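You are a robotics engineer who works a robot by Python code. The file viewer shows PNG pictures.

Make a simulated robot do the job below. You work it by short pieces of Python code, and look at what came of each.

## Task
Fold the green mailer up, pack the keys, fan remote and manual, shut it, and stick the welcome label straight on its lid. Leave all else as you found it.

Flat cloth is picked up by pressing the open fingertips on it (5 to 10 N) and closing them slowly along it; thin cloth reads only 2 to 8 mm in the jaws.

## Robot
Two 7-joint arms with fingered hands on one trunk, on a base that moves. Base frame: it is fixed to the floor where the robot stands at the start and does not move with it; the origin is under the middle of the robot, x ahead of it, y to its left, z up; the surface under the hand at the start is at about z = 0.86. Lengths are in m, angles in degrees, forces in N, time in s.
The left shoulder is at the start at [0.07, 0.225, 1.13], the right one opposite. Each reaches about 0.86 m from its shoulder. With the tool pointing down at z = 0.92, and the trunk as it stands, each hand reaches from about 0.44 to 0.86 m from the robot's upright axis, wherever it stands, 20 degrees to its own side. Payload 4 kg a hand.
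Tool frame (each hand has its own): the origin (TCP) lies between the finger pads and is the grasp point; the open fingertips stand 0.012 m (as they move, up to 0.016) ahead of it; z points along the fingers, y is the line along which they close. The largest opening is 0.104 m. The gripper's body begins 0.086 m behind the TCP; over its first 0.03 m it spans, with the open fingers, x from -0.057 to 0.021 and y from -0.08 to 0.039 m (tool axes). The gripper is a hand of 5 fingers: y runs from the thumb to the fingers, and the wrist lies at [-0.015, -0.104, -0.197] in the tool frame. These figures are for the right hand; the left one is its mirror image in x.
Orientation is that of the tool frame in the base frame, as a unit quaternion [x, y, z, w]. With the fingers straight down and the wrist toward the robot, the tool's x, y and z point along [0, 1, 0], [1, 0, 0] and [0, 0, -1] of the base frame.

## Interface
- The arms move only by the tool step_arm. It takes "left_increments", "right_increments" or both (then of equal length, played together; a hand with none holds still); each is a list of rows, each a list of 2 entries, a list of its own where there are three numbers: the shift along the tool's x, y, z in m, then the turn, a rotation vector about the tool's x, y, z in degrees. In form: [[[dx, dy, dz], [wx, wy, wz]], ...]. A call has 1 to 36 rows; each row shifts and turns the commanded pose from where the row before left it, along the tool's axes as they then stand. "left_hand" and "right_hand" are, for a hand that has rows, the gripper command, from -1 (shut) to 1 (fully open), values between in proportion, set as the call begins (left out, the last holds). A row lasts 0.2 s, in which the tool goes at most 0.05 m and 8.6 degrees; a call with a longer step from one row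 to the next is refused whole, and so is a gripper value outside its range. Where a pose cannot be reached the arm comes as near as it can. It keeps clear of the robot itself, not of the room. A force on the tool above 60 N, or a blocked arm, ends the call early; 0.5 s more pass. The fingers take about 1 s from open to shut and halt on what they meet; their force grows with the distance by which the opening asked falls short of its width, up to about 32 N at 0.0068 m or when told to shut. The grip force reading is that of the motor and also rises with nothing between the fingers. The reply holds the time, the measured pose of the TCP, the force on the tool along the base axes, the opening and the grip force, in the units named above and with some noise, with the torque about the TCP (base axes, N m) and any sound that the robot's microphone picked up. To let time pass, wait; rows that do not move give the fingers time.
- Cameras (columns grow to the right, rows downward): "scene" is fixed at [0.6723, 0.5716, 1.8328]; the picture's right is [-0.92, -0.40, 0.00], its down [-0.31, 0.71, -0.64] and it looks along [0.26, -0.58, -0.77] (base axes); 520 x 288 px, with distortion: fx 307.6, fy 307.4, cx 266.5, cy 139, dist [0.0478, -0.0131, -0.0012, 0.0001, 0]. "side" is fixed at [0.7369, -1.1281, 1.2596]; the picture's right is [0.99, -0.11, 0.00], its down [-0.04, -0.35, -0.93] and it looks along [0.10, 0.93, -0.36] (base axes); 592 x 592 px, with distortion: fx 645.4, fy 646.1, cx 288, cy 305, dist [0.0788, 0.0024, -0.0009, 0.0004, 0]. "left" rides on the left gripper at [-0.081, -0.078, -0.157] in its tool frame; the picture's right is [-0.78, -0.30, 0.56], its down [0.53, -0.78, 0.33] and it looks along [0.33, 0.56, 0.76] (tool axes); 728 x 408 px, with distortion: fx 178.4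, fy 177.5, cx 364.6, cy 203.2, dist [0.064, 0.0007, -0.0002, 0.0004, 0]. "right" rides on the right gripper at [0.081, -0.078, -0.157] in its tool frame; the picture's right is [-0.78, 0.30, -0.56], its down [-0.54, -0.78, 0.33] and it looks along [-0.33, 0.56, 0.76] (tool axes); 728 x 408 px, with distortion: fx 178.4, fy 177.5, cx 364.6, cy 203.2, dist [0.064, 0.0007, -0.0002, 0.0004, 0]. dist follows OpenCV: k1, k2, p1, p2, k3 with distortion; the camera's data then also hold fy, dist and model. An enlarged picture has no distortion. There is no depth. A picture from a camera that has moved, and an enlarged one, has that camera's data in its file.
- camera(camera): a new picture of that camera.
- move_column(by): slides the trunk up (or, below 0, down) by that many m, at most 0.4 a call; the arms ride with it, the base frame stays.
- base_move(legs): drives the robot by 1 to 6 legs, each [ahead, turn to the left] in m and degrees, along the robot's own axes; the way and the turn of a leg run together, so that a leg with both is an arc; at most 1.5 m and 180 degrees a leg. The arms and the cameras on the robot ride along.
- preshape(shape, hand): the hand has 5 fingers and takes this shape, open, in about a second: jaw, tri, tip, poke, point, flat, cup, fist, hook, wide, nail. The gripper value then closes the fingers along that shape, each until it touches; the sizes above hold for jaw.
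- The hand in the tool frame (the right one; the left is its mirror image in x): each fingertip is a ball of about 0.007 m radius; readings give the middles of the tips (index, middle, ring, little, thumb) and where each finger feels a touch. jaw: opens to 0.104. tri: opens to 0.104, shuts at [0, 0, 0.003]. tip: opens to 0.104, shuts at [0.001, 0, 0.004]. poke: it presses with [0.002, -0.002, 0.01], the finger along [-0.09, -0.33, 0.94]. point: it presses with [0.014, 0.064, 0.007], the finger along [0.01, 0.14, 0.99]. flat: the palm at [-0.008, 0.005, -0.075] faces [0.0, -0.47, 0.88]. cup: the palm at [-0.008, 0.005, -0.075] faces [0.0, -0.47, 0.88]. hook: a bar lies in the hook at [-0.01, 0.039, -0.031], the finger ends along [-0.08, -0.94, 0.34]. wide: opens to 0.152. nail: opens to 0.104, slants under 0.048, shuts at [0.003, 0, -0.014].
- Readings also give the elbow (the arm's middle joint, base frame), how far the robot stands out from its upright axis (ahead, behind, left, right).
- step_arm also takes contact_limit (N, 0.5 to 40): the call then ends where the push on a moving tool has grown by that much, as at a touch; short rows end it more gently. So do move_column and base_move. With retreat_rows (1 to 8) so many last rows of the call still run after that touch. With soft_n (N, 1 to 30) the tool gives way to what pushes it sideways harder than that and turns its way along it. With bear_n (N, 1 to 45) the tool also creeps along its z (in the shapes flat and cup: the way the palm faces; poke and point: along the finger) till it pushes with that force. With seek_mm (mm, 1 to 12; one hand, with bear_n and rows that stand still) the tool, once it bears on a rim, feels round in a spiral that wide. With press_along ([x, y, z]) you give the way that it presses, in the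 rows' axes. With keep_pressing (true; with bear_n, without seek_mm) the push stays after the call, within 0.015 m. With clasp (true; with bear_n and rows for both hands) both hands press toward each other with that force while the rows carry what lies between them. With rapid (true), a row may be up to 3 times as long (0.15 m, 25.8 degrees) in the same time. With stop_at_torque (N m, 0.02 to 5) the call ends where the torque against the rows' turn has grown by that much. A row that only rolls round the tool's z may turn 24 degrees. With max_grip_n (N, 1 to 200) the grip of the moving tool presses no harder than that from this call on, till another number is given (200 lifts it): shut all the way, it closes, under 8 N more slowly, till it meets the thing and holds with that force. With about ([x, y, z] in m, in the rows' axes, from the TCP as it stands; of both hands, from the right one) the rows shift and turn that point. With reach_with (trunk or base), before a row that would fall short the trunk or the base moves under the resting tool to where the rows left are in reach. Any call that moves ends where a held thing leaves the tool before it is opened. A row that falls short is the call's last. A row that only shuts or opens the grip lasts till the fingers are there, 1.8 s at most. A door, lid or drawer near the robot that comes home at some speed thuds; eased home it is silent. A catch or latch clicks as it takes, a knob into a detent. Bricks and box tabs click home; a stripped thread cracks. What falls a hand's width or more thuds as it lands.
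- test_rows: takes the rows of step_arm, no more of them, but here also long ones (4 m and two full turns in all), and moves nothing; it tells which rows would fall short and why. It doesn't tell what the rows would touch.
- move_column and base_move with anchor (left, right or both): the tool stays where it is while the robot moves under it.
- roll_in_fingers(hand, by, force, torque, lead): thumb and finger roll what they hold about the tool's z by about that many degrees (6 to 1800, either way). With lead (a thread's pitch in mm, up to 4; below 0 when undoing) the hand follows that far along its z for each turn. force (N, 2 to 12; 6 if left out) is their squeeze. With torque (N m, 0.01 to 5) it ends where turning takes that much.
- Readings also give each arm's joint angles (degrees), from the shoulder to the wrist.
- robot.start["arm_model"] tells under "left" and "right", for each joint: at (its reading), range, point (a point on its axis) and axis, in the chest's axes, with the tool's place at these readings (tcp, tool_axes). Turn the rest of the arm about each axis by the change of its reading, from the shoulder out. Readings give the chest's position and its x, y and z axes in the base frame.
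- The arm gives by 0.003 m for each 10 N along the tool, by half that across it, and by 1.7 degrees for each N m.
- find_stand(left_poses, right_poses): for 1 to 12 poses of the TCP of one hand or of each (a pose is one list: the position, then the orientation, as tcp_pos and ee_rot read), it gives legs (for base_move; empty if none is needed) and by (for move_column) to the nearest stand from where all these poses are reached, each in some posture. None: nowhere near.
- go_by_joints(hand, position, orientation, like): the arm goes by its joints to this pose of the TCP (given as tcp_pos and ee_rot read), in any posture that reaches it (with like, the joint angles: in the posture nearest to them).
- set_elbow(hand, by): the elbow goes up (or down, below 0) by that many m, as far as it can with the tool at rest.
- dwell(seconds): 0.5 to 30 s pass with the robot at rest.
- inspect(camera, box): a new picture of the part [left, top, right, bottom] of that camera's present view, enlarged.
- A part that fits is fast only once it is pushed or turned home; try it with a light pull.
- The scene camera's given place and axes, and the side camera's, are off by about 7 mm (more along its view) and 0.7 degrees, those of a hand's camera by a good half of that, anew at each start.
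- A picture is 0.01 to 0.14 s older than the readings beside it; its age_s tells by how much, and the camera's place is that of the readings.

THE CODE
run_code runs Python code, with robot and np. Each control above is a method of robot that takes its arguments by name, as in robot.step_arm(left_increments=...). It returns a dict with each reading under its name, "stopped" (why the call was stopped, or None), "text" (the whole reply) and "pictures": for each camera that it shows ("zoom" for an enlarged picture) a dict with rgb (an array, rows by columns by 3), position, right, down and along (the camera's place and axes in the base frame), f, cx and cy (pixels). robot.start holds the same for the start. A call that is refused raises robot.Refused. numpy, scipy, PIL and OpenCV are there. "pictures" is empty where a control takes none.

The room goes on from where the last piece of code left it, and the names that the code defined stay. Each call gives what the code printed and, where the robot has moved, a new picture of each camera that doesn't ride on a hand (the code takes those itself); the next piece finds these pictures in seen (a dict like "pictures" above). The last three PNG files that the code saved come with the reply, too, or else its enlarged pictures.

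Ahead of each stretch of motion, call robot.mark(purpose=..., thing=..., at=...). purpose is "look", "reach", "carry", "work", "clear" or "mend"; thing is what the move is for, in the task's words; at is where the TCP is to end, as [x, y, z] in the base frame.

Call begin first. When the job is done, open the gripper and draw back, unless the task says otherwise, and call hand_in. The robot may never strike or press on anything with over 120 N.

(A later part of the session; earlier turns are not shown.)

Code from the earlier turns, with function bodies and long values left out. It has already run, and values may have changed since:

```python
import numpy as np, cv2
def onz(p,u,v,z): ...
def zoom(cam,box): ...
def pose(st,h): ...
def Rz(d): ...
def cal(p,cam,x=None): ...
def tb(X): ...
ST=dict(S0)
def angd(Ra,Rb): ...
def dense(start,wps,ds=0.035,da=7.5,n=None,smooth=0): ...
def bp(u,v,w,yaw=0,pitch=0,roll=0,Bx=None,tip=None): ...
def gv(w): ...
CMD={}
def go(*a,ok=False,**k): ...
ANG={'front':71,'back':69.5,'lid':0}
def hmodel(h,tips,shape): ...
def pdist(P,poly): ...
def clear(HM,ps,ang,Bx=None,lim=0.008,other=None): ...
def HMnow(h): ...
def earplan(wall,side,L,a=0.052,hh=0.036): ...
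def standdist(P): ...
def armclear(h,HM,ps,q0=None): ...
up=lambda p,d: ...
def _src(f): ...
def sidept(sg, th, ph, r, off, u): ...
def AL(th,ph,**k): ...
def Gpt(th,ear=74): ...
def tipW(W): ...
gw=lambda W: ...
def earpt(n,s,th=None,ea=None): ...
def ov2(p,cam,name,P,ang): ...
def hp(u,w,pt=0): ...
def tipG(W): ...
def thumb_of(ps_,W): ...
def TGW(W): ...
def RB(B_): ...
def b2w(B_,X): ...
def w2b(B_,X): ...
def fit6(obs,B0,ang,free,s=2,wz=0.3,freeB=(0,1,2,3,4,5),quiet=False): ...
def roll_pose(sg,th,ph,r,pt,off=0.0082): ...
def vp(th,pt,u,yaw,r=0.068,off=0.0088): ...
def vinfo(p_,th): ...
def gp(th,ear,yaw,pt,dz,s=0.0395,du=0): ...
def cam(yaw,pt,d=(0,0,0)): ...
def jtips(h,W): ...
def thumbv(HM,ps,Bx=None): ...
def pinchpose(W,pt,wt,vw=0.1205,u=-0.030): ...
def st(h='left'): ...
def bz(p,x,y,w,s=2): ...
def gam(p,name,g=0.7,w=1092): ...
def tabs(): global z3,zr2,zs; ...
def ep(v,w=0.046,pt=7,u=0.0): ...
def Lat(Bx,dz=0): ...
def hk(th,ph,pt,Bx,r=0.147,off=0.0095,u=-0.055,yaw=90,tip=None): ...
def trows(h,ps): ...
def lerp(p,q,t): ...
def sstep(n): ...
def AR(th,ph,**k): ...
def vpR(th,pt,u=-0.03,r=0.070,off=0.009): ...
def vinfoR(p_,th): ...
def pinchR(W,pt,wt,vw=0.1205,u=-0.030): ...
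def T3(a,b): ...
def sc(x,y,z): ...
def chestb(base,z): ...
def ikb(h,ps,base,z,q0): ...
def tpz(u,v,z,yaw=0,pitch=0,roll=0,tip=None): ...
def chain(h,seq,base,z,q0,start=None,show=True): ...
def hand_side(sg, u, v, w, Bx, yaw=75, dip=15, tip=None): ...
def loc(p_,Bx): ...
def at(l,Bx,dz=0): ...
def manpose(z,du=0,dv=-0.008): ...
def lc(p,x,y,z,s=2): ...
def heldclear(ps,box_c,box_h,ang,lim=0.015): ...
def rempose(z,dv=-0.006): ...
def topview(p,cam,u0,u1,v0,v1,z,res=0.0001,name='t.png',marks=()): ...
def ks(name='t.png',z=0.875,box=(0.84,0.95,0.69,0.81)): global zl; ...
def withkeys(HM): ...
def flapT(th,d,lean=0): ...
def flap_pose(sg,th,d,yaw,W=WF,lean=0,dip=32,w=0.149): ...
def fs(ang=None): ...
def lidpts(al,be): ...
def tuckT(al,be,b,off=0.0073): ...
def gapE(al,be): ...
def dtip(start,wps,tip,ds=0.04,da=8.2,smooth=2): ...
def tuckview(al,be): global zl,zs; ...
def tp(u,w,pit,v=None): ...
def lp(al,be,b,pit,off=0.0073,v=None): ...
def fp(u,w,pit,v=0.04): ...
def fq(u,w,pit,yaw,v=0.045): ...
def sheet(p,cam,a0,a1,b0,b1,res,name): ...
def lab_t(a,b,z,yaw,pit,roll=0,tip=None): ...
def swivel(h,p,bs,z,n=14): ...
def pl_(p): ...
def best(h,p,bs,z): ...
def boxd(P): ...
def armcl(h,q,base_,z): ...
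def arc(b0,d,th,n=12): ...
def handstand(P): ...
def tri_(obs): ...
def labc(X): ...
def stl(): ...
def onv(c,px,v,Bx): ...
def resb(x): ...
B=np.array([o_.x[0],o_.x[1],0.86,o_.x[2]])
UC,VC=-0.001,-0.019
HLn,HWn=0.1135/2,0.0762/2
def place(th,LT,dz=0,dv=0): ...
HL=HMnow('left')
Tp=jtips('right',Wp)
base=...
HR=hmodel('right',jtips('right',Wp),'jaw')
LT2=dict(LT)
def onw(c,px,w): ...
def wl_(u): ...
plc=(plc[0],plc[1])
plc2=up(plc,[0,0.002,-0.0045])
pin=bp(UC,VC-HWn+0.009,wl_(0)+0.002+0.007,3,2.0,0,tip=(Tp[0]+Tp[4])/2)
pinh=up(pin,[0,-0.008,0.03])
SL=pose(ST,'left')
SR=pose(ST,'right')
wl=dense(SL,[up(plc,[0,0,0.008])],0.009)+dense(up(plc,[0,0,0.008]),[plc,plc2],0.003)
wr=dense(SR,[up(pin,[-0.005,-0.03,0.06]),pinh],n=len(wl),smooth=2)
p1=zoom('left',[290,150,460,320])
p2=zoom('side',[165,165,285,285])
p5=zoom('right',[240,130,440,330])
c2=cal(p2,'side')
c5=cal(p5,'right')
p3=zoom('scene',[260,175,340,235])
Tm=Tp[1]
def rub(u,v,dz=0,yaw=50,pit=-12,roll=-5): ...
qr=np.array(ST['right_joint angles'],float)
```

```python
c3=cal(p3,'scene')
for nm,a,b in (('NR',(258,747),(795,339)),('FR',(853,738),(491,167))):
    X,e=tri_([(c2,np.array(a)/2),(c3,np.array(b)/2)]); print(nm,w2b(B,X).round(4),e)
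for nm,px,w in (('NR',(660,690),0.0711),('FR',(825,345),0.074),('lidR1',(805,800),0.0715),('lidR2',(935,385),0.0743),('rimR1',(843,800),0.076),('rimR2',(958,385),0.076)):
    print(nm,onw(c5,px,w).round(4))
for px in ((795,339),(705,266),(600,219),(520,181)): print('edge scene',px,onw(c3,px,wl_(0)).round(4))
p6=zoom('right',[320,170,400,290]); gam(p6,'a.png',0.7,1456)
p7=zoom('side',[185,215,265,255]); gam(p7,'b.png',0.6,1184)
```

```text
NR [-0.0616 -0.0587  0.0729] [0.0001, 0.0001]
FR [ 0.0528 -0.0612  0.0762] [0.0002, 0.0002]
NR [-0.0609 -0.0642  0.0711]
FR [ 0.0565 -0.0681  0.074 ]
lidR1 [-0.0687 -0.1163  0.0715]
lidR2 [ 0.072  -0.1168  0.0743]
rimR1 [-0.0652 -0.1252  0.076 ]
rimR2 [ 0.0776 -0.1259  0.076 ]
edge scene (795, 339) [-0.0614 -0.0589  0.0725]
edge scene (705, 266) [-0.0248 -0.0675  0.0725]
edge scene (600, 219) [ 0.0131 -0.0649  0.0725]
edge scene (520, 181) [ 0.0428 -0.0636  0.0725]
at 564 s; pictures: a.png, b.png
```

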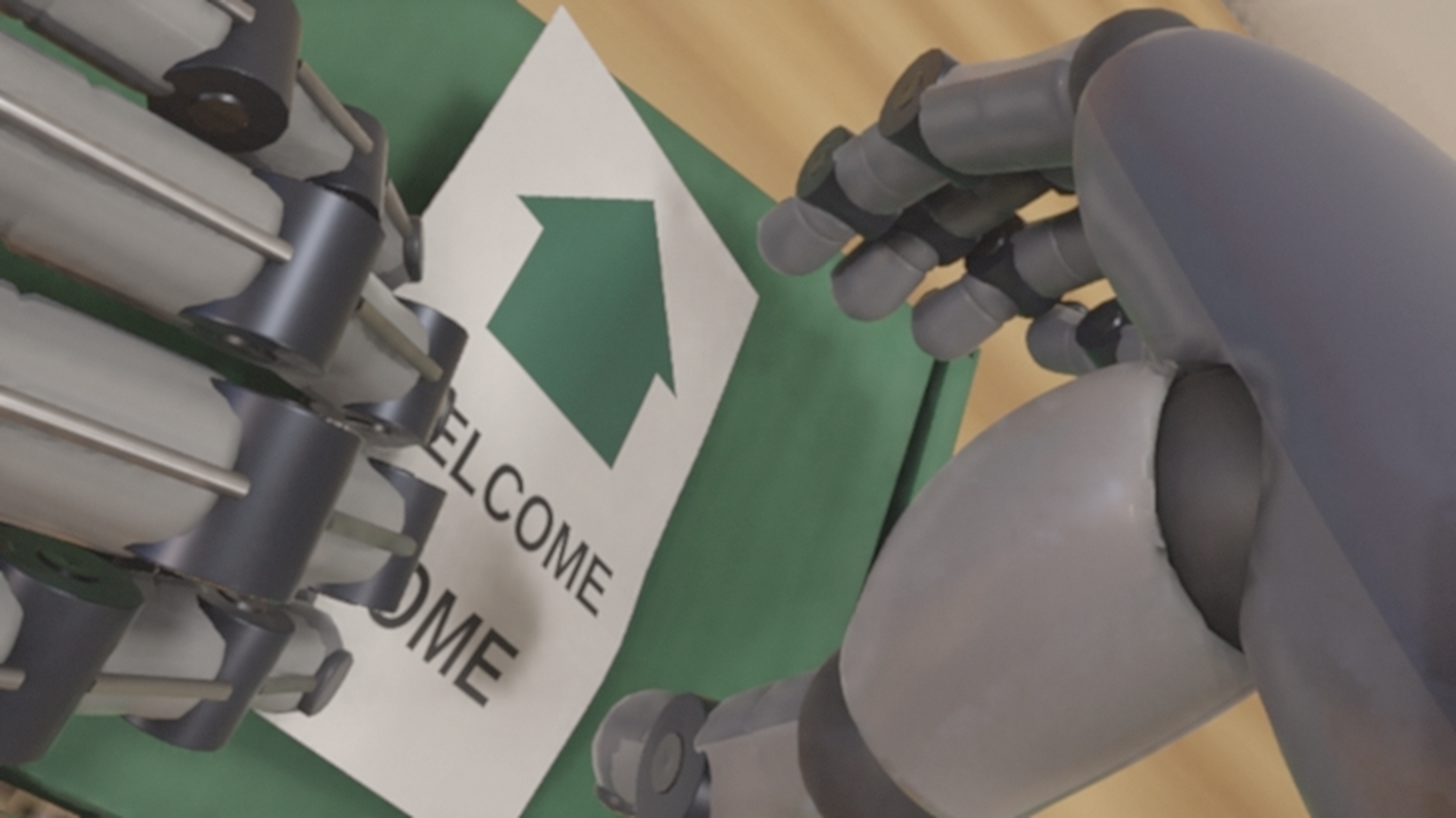

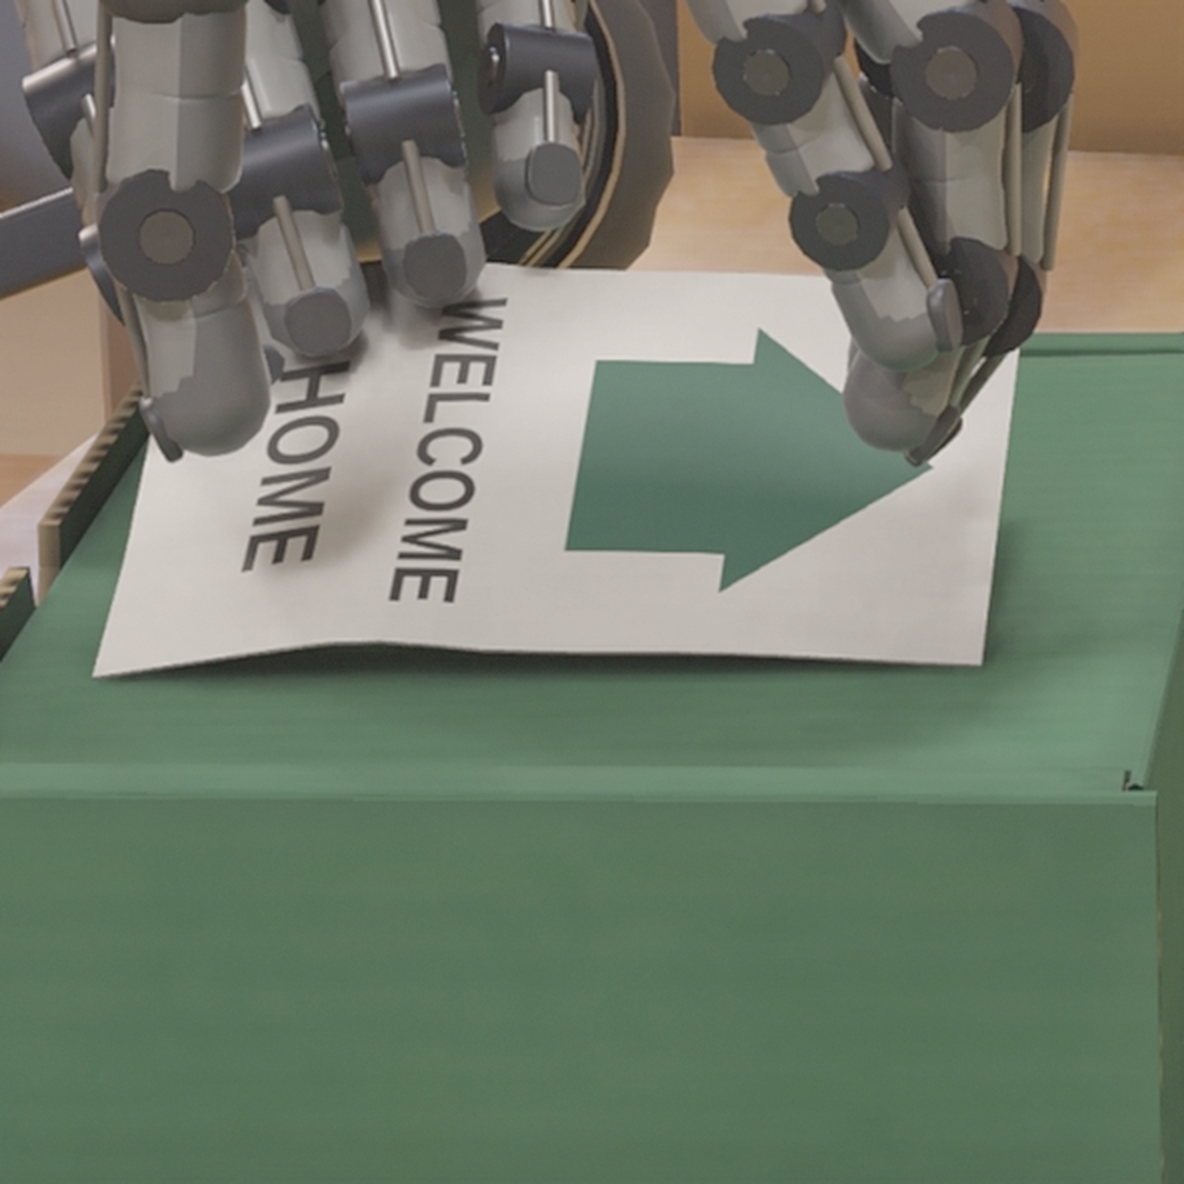

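```python
def rub(u,v,dz=0,yaw=48,pit=-12,roll=3): return bp(u,v,wl_(u)+0.002+0.007+dz,yaw,pit,roll,tip=Tm)
SL=pose(ST,'left'); SR=pose(ST,'right')
NRw=b2w(B,[-0.0616,-0.0587,0.0729]); Q=Rz(1.3)
adj=up((NRw+Q@(SL[0]-NRw),Q@SL[1]),[0.002,0.0012,0.0])
h0=rub(0.036,-0.054,0.016)
wr=dense(SR,[h0],0.02,8); wl=dense(SL,[adj],n=3,smooth=1); wl+= [wl[-1]]*(len(wr)-3)
for a,b in zip(wl,wr): print([w2b(B,b[0]+b[1]@Tp[i]).round(3).tolist() for i in (0,1,4)],clear(HR,b,ANG,lim=0.008,other=(HL,a)))
robot.mark(purpose='reach',thing='welcome label',at=rub(0.036,-0.051)[0].round(3).tolist())
r=go(left=wl,right=wr,da=8.5,quiet=True,ok=True); fs()
p2=zoom('side',[165,165,285,285]); gam(p2,'b.png',0.6,1184)
p3=zoom('scene',[260,175,340,235]); gam(p3,'a.png',0.6,1040)
p5=zoom('right',[240,130,440,330]); gam(p5,'c.png',0.7,1456)
```

```text
[[0.041, -0.049, 0.111], [0.044, -0.066, 0.11], [-0.044, -0.07, 0.113]] 
[[0.038, -0.047, 0.109], [0.044, -0.063, 0.108], [-0.042, -0.079, 0.114]] 
[[0.036, -0.045, 0.106], [0.043, -0.06, 0.105], [-0.04, -0.087, 0.115]] 
[[0.032, -0.043, 0.104], [0.041, -0.058, 0.103], [-0.037, -0.095, 0.117]] 
[[0.028, -0.043, 0.102], [0.039, -0.056, 0.101], [-0.033, -0.103, 0.118]] 
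[[0.024, -0.042, 0.1], [0.036, -0.054, 0.098], [-0.029, -0.11, 0.119]] 
None None FL [-0.4 -0.4  0.9] FR [ 0.  -0.3 -0.9]
L [[-0.007, -0.0012, 0.004], [0.0107, -0.0008, 0.0028], [0.0268, -0.0007, -0.0008], None, [-0.0012, -0.001, 0.003]] R None
   W 0.0002 g 7.9 fing [-0.0461 -0.0091  0.1069] thumb [-0.0466 -0.0041  0.0961] tips y [ 0.0042  0.006   0.0055  0.0035 -0.0064]
   W 0.0716 g 0.0 fing [ 0.0301 -0.0473  0.0995] thumb [-0.0286 -0.1089  0.1189] tips y [ 0.0429  0.0438  0.0421  0.0446 -0.0439]
at 566 s; pictures: scene, side, b.png, a.png, c.png
```

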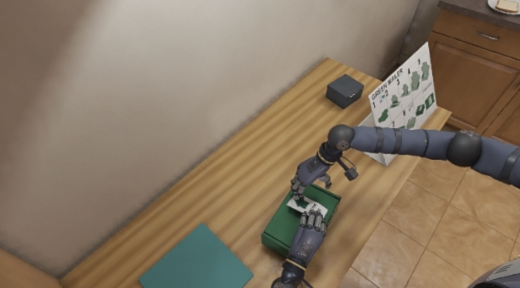

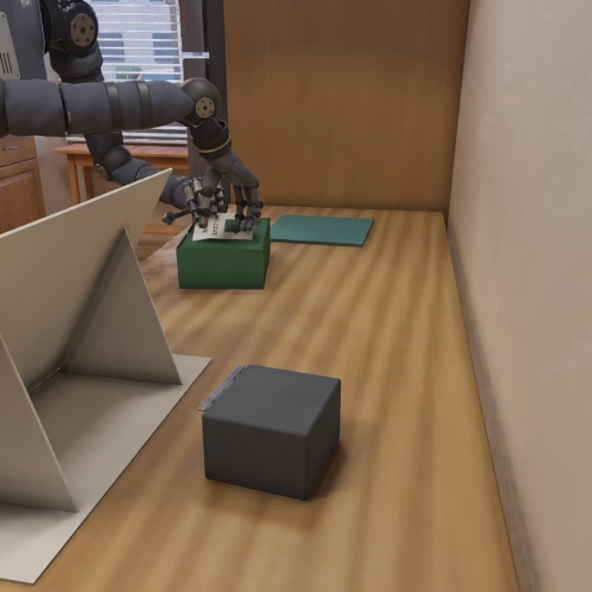

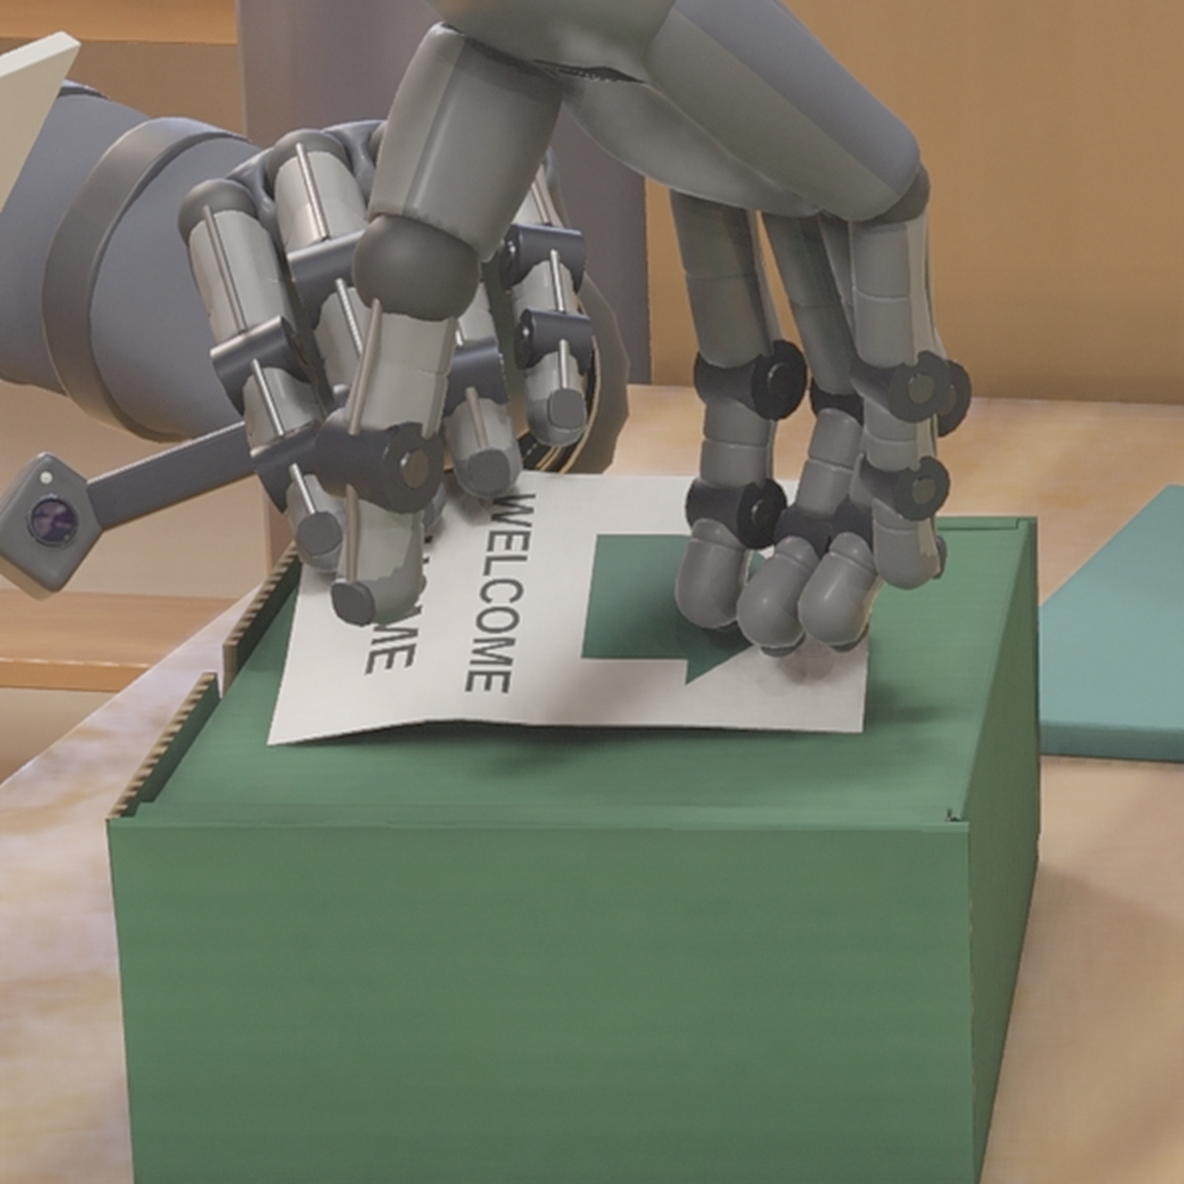

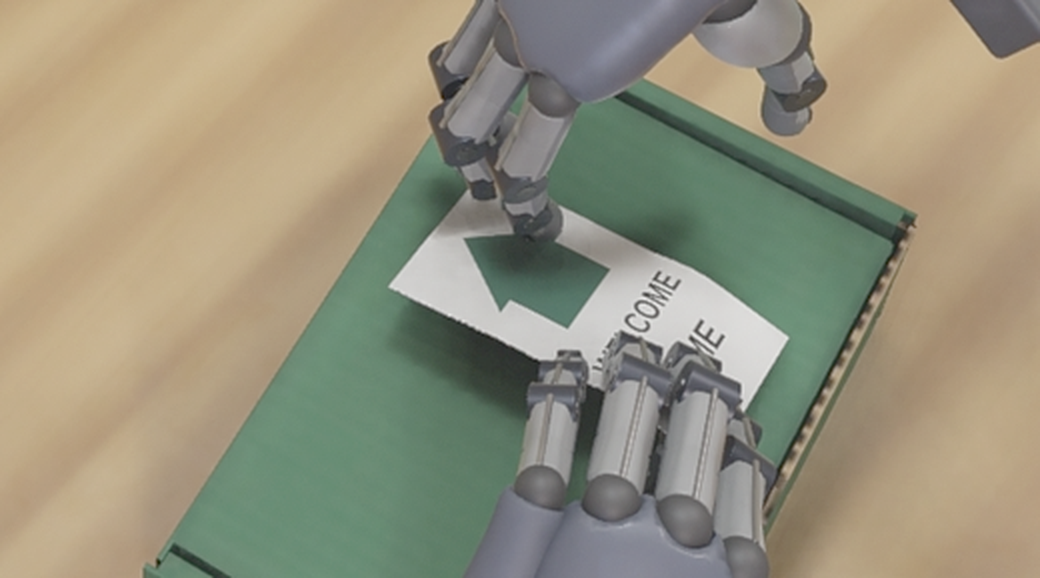

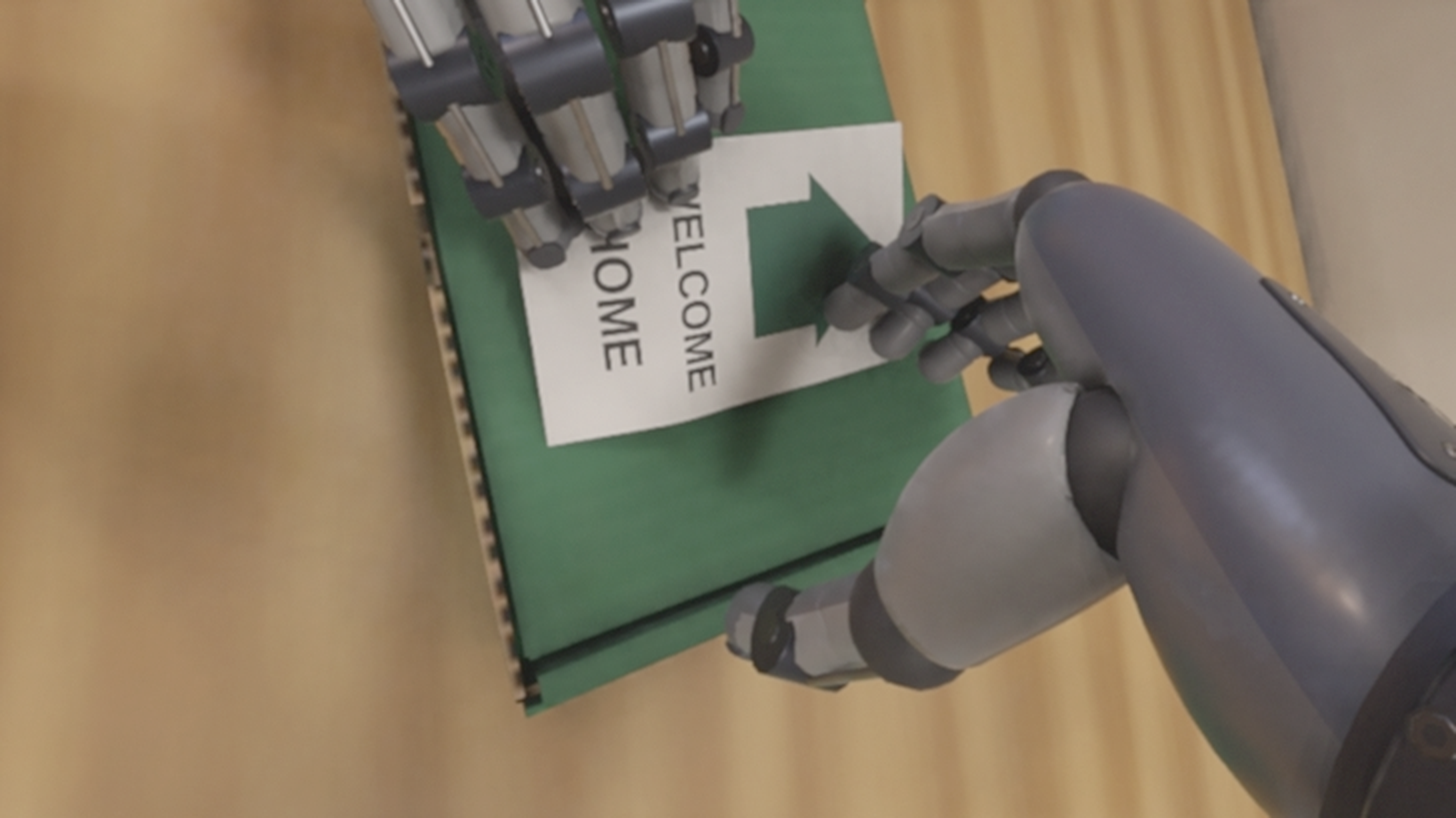

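```python
c2=cal(p2,'side'); c3=cal(p3,'scene'); c5=cal(p5,'right')
X,e=tri_([(c2,np.array((267,745))/2),(c3,np.array((789,339))/2)]); print('NR',w2b(B,X).round(4),e)
print('FR side',onw(c2,(862,732),0.0762).round(4),'before',onw(c2,(853,738),0.0762).round(4))
print('FL scene',onw(c3,(389,287),0.113).round(4),'before',onw(c3,(394,274),0.113).round(4))
for nm,px,w in (('NR',(548,446),0.0729),('edge',(884,364),0.0765),('lidRF',(530,659),0.0729),('lidR',(882,527),0.0757)): print(nm,onw(c5,px,w).round(4))
```

```text
NR [-0.06   -0.0576  0.0731] [0.0002, 0.0002]
FR side [ 0.054  -0.057   0.0762] before [ 0.0526 -0.0613  0.0762]
FL scene [0.0526 0.0143 0.113 ] before [0.0535 0.0094 0.113 ]
NR [-0.0595 -0.0609  0.0729]
edge [ 0.0475 -0.0621  0.0765]
lidRF [-0.0741 -0.1117  0.0729]
lidR [ 0.0323 -0.112   0.0757]
at 566 s; pictures: none, as the robot has not moved
```

```python
robot.mark(purpose='work',thing='welcome label',at=rub(0.036,-0.052)[0].round(3).tolist())
SR=pose(ST,'right')
wr=dense(SR,[up(SR,[0,0,-0.007]),up(SR,[0,0.0018,-0.017]),up(SR,[0,0.0018,-0.026])],0.004)
r=go(right=wr,quiet=True,ok=True,contact_limit=5); fs()
p2=zoom('side',[165,165,285,285]); gam(p2,'b.png',0.6,1184)
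p5=zoom('right',[240,130,440,330]); gam(p5,'c.png',0.7,1456)
```

```text
stopped in row 7 (right hand): the force on the tool changed by as much as was asked; the commanded pose now lies on the row's line, as far along as the tool got None FL [ 0.   0.7 -0.1] FR [-0.9 -0.7  3.1]
L [[-0.0076, -0.0002, 0.0027], None, [0.027, -0.0013, -0.0013], None, [-0.0016, -0.0008, 0.003]] R [None, [-0.0142, 0.0428, 0.012], None, None, None]
   W 0.0002 g 8.0 fing [-0.0458 -0.0093  0.1068] thumb [-0.0463 -0.0043  0.096 ] tips y [ 0.0042  0.006   0.0055  0.0035 -0.0064]
   W 0.0712 g 0.0 fing [ 0.033  -0.0454  0.0848] thumb [-0.0256 -0.1071  0.1035] tips y [ 0.0429  0.0434  0.0421  0.0446 -0.0439]
at 568 s; pictures: scene, side, b.png, c.png
```

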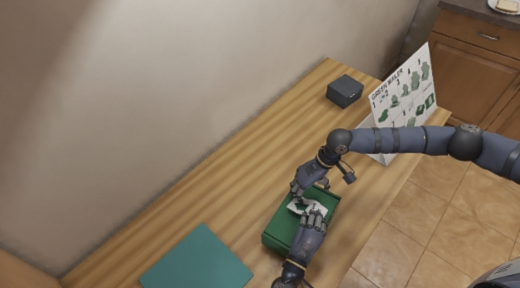

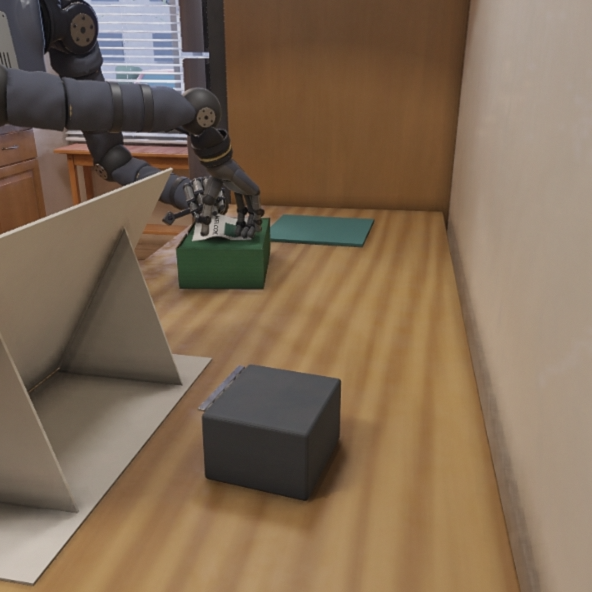

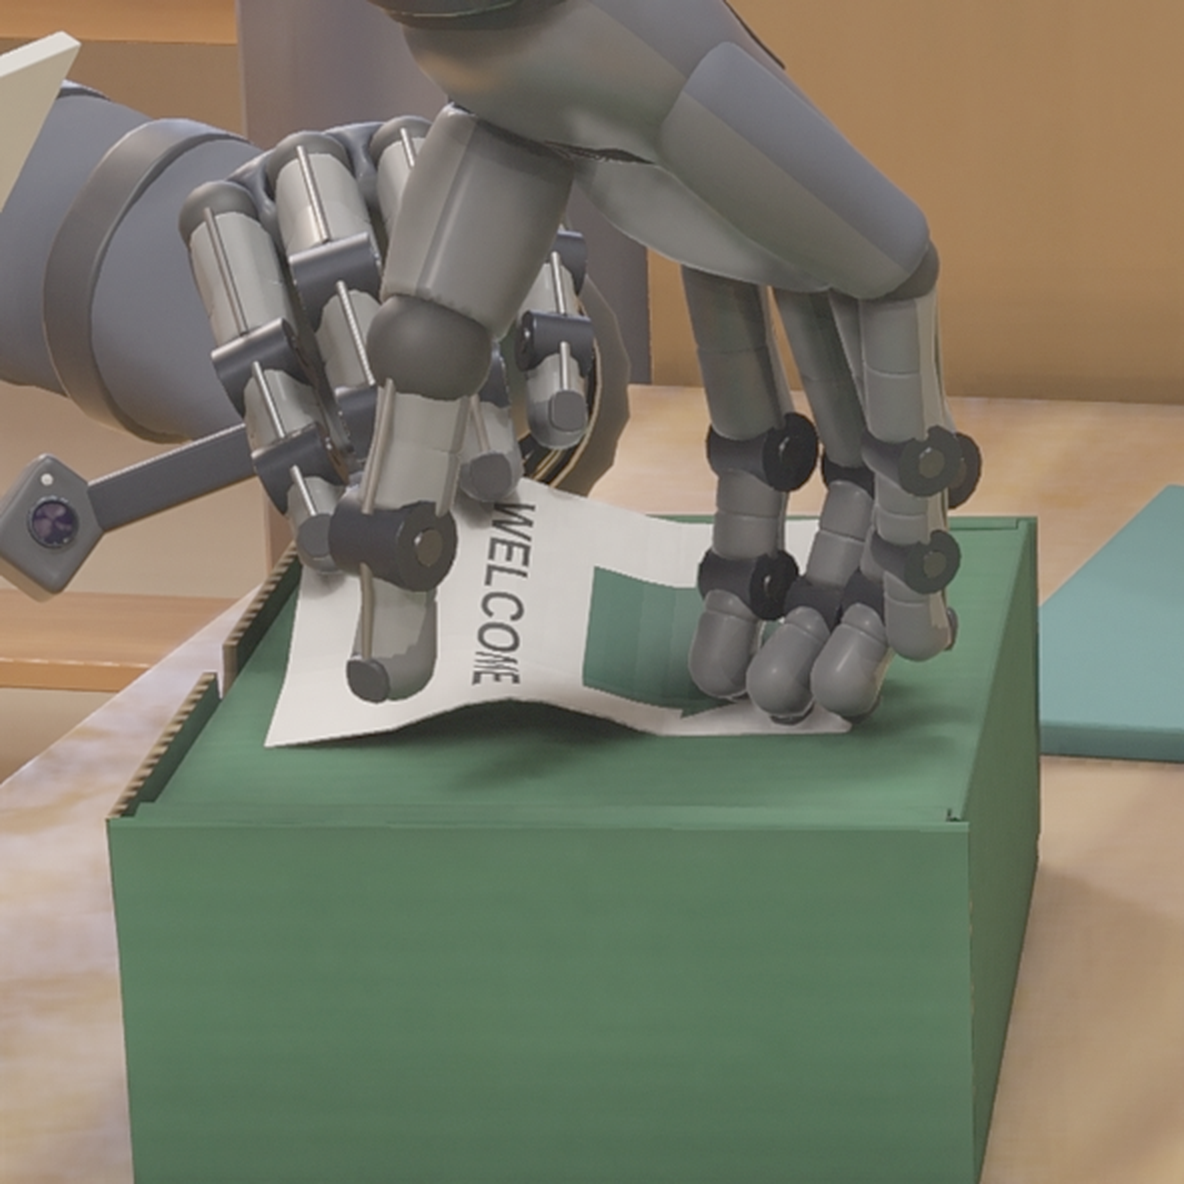

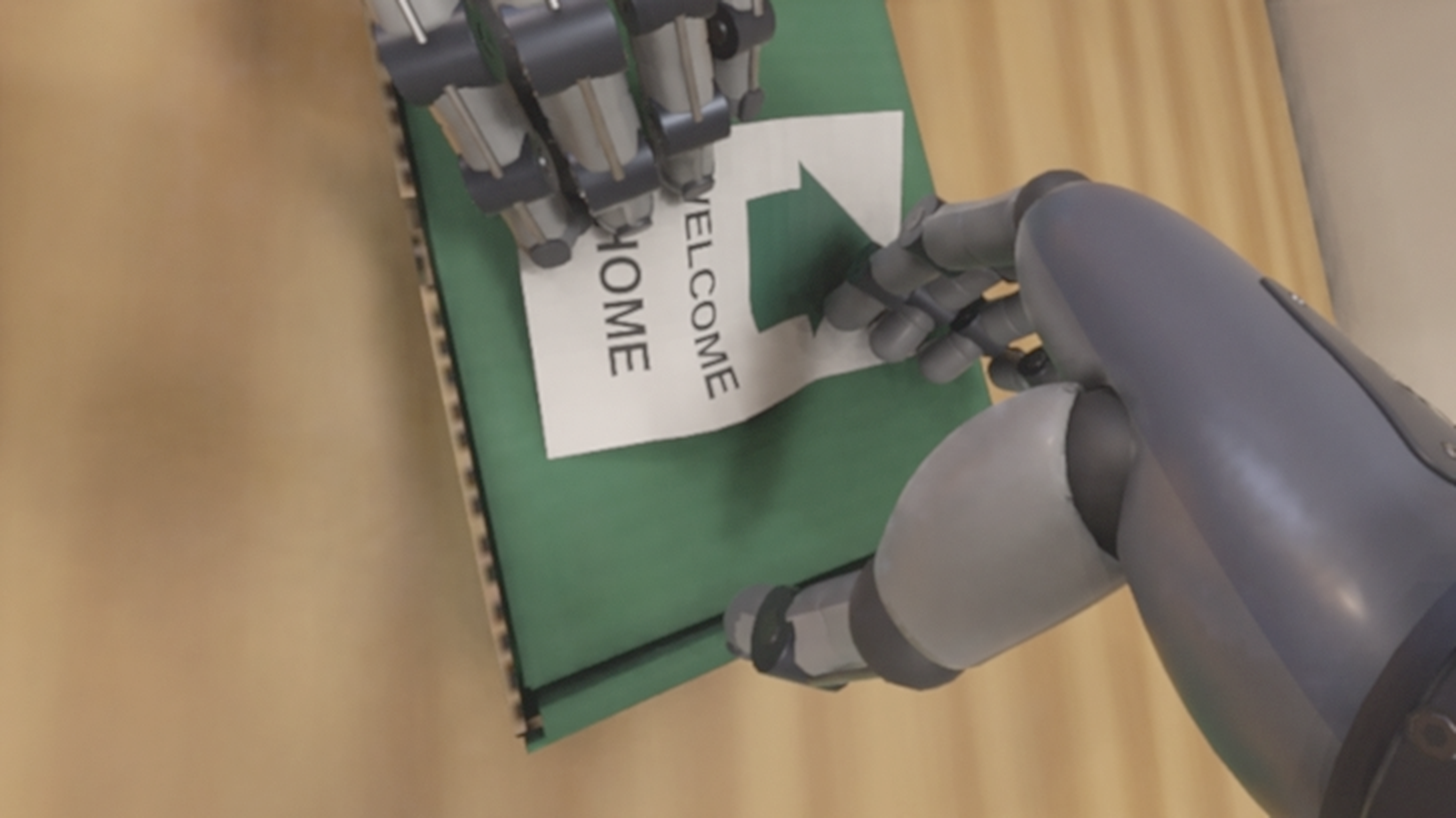

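```python
SR=pose(ST,'right'); SL=pose(ST,'left')
r=go(right=[up(SR,[0,0,-0.0028])],quiet=True,ok=True); fs()
out=up(SL,[-0.004,0.042,0.004])
robot.mark(purpose='clear',thing='welcome label',at=out[0].round(3).tolist())
HL2=hmodel('left',jtips('left',0.012),'jaw'); print(clear(HL2,SL,ANG,lim=0.008),'|',clear(HL2,out,ANG,lim=0.008))
r=go(left=[SL,SL,up(SL,[-0.001,0.012,0.001]),out],ds=0.01,quiet=True,ok=True,left_hand=gv(0.012)); fs()
p2=zoom('side',[165,165,285,285]); gam(p2,'b.png',0.6,1184)
p3=zoom('scene',[260,175,340,235]); gam(p3,'a.png',0.6,1040)
p5=zoom('right',[240,130,440,330]); gam(p5,'c.png',0.7,1456)
```

```text
None None FL [ 1.7 -0.3 -0.4] FR [ 0.2 -0.4  5.4]
L [[-0.007, -0.001, 0.0029], None, [0.0267, -0.0006, -0.0008], None, [-0.0007, -0.0012, 0.0034]] R [None, [-0.0147, 0.0421, 0.0119], None, None, None]
   W 0.0002 g 7.9 fing [-0.046  -0.0092  0.1067] thumb [-0.0465 -0.0042  0.0959] tips y [ 0.0042  0.006   0.0055  0.0035 -0.0064]
   W 0.071 g 0.0 fing [ 0.0299 -0.0459  0.0852] thumb [-0.0287 -0.1077  0.1036] tips y [ 0.0429  0.0434  0.0421  0.0446 -0.0439]
wrist-outL:4 wrist-spL:4 thumb3-lid:7 | 
None None FL [-0.6  0.2  0. ] FR [-0.6  1.4  5.8]
L [None, None, None, None, [0.0043, -0.0093, 0.0008]] R [None, [-0.015, 0.0437, 0.0124], None, None, None]
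   W 0.013 g 0.1 fing [-0.0516  0.0289  0.1163] thumb [-0.0483  0.0413  0.0928] tips y [ 0.0123  0.013   0.0127  0.0163 -0.0139]
   W 0.0717 g 0.2 fing [ 0.0304 -0.0436  0.0843] thumb [-0.028  -0.1056  0.1027] tips y [ 0.0429  0.0434  0.0421  0.0446 -0.0439]
at 572 s; pictures: scene, side, b.png, a.png, c.png
```

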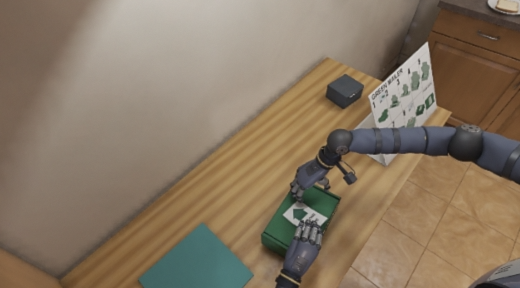

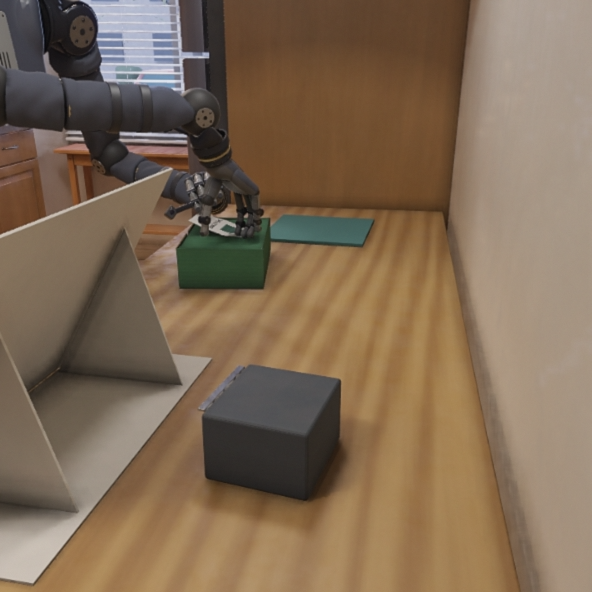

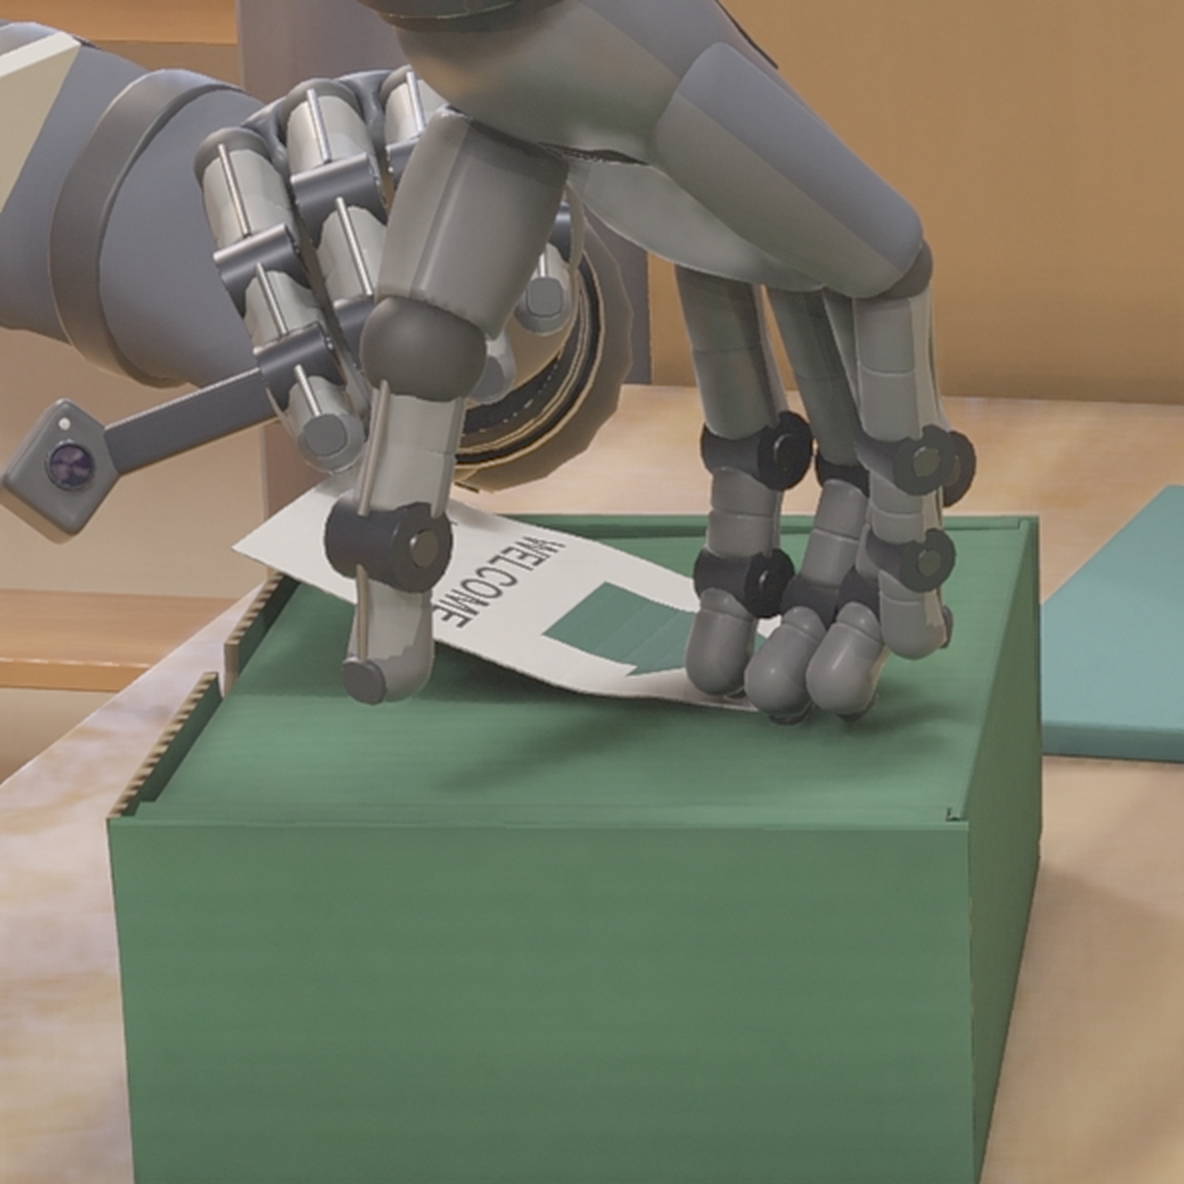

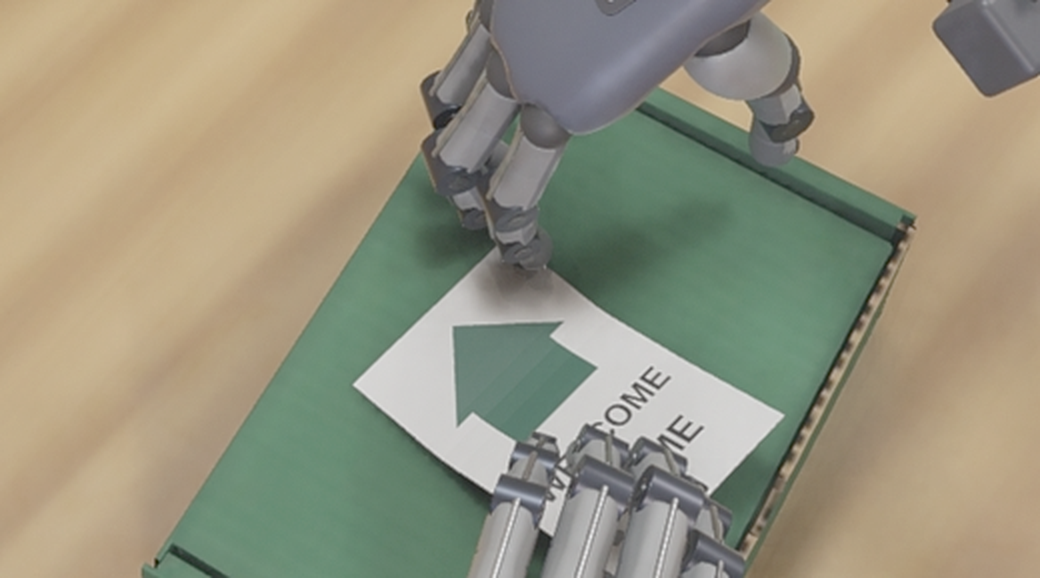

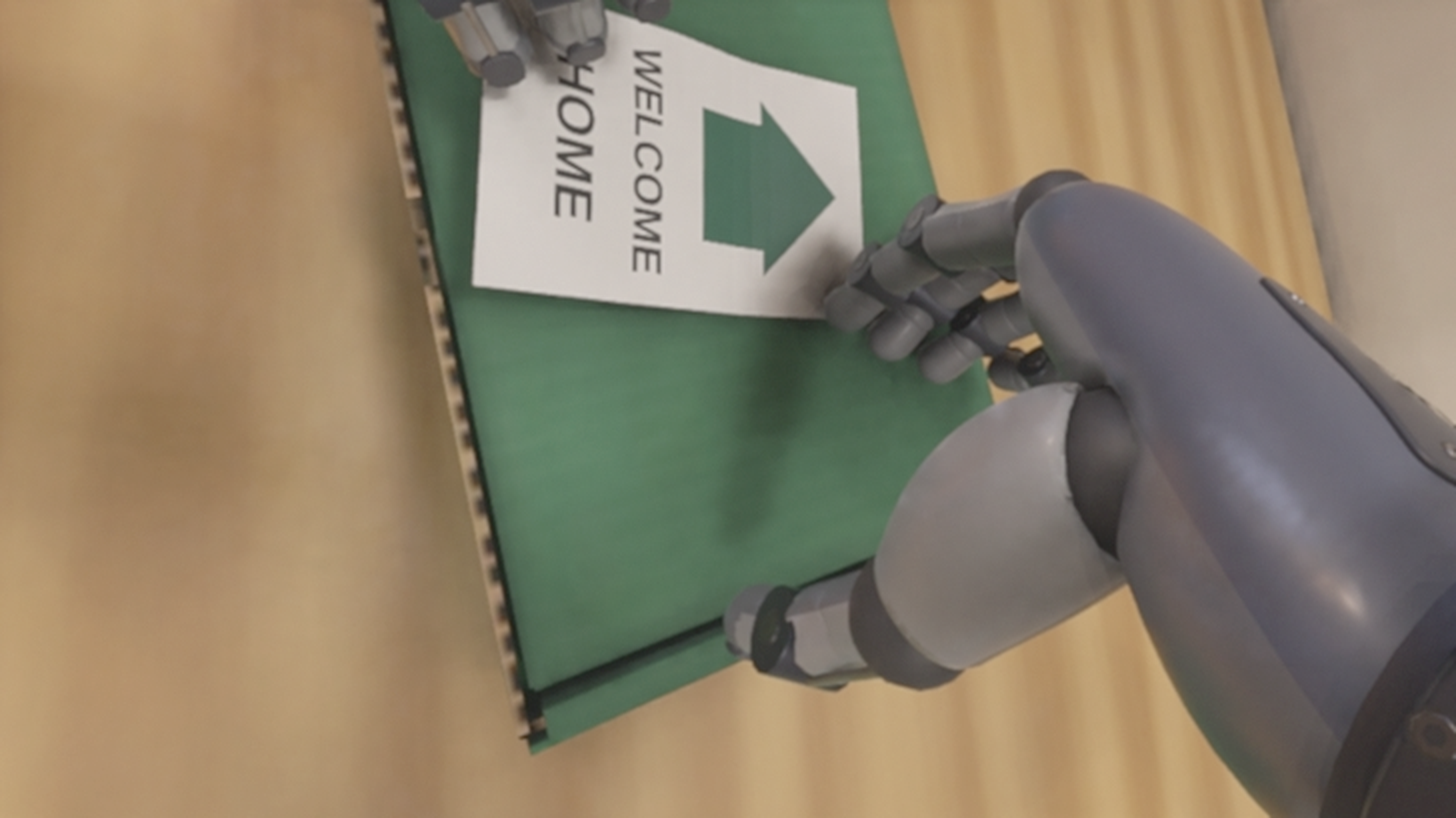

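```python
p1=zoom('left',[330,200,420,280]); gam(p1,'a.png',0.55,1456)
p1b=zoom('left',[290,150,460,320]); gam(p1b,'b.png',0.6,1456)
p7=zoom('side',[185,205,260,250]); gam(p7,'c.png',0.6,1184)
print(r['text'])
```

```text
time_s: 572.2
left_tcp_pos: [0.7076, 0.1689, 0.9659]
left_ee_rot: [0.817, -0.085, 0.132, 0.556]
left_wrist_force: [-0.6, 0.3, 0.0]
left_moment: [0.0, -0.03, -0.01]
left_gripper_width: 0.013
left_grasp_force: 0.1
left_shape: jaw
left_fingertips: [[-0.0065, 0.0123, 0.004], [0.0115, 0.013, 0.0049], [0.0272, 0.0127, -0.0003], [0.0438, 0.0163, -0.0124], [0.0, -0.0139, 0.0022]]
left_touch: [-, -, -, -, [0.0043, -0.0093, 0.0008]]
left_joint angles: [-17.6, 25.0, 6.7, 94.7, 138.9, -63.3, -128.6]
left_elbow: [0.48, 0.5606, 1.0196]
right_tcp_pos: [0.7454, 0.0518, 0.9572]
right_ee_rot: [0.421, 0.901, -0.081, -0.061]
right_wrist_force: [-0.4, 1.5, 5.8]
right_moment: [0.12, -0.21, 0.06]
right_gripper_width: 0.0717
right_grasp_force: 0.2
right_shape: jaw
right_fingertips: [[0.0062, 0.0429, 0.0041], [-0.0102, 0.0434, 0.0046], [-0.0271, 0.0421, 0.0007], [-0.0417, 0.0446, -0.0128], [-0.0001, -0.0439, 0.0032]]
right_touch: [-, [-0.015, 0.0437, 0.0124], -, -, -]
right_joint angles: [70.3, -4.4, -84.2, 57.3, 80.8, -62.0, -20.7]
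right_elbow: [0.4161, -0.1032, 1.2032]
left joints allow a turn about the tool's z of: [100.0, -130.0]
trunk travel left (down, up): [-0.806, 0.134]
robot x, y, heading: [0.2451, 0.2778, -40.0]
stands out: [0.601, 0.27, 0.458, 0.308]
chest position: [0.244, 0.2783, 1.3105]
chest axes: [[0.7662, -0.6427, 0.0007], [0.6427, 0.7662, 0.0001], [-0.0006, 0.0004, 1.0]]
at 572 s; pictures: a.png, b.png, c.png
```

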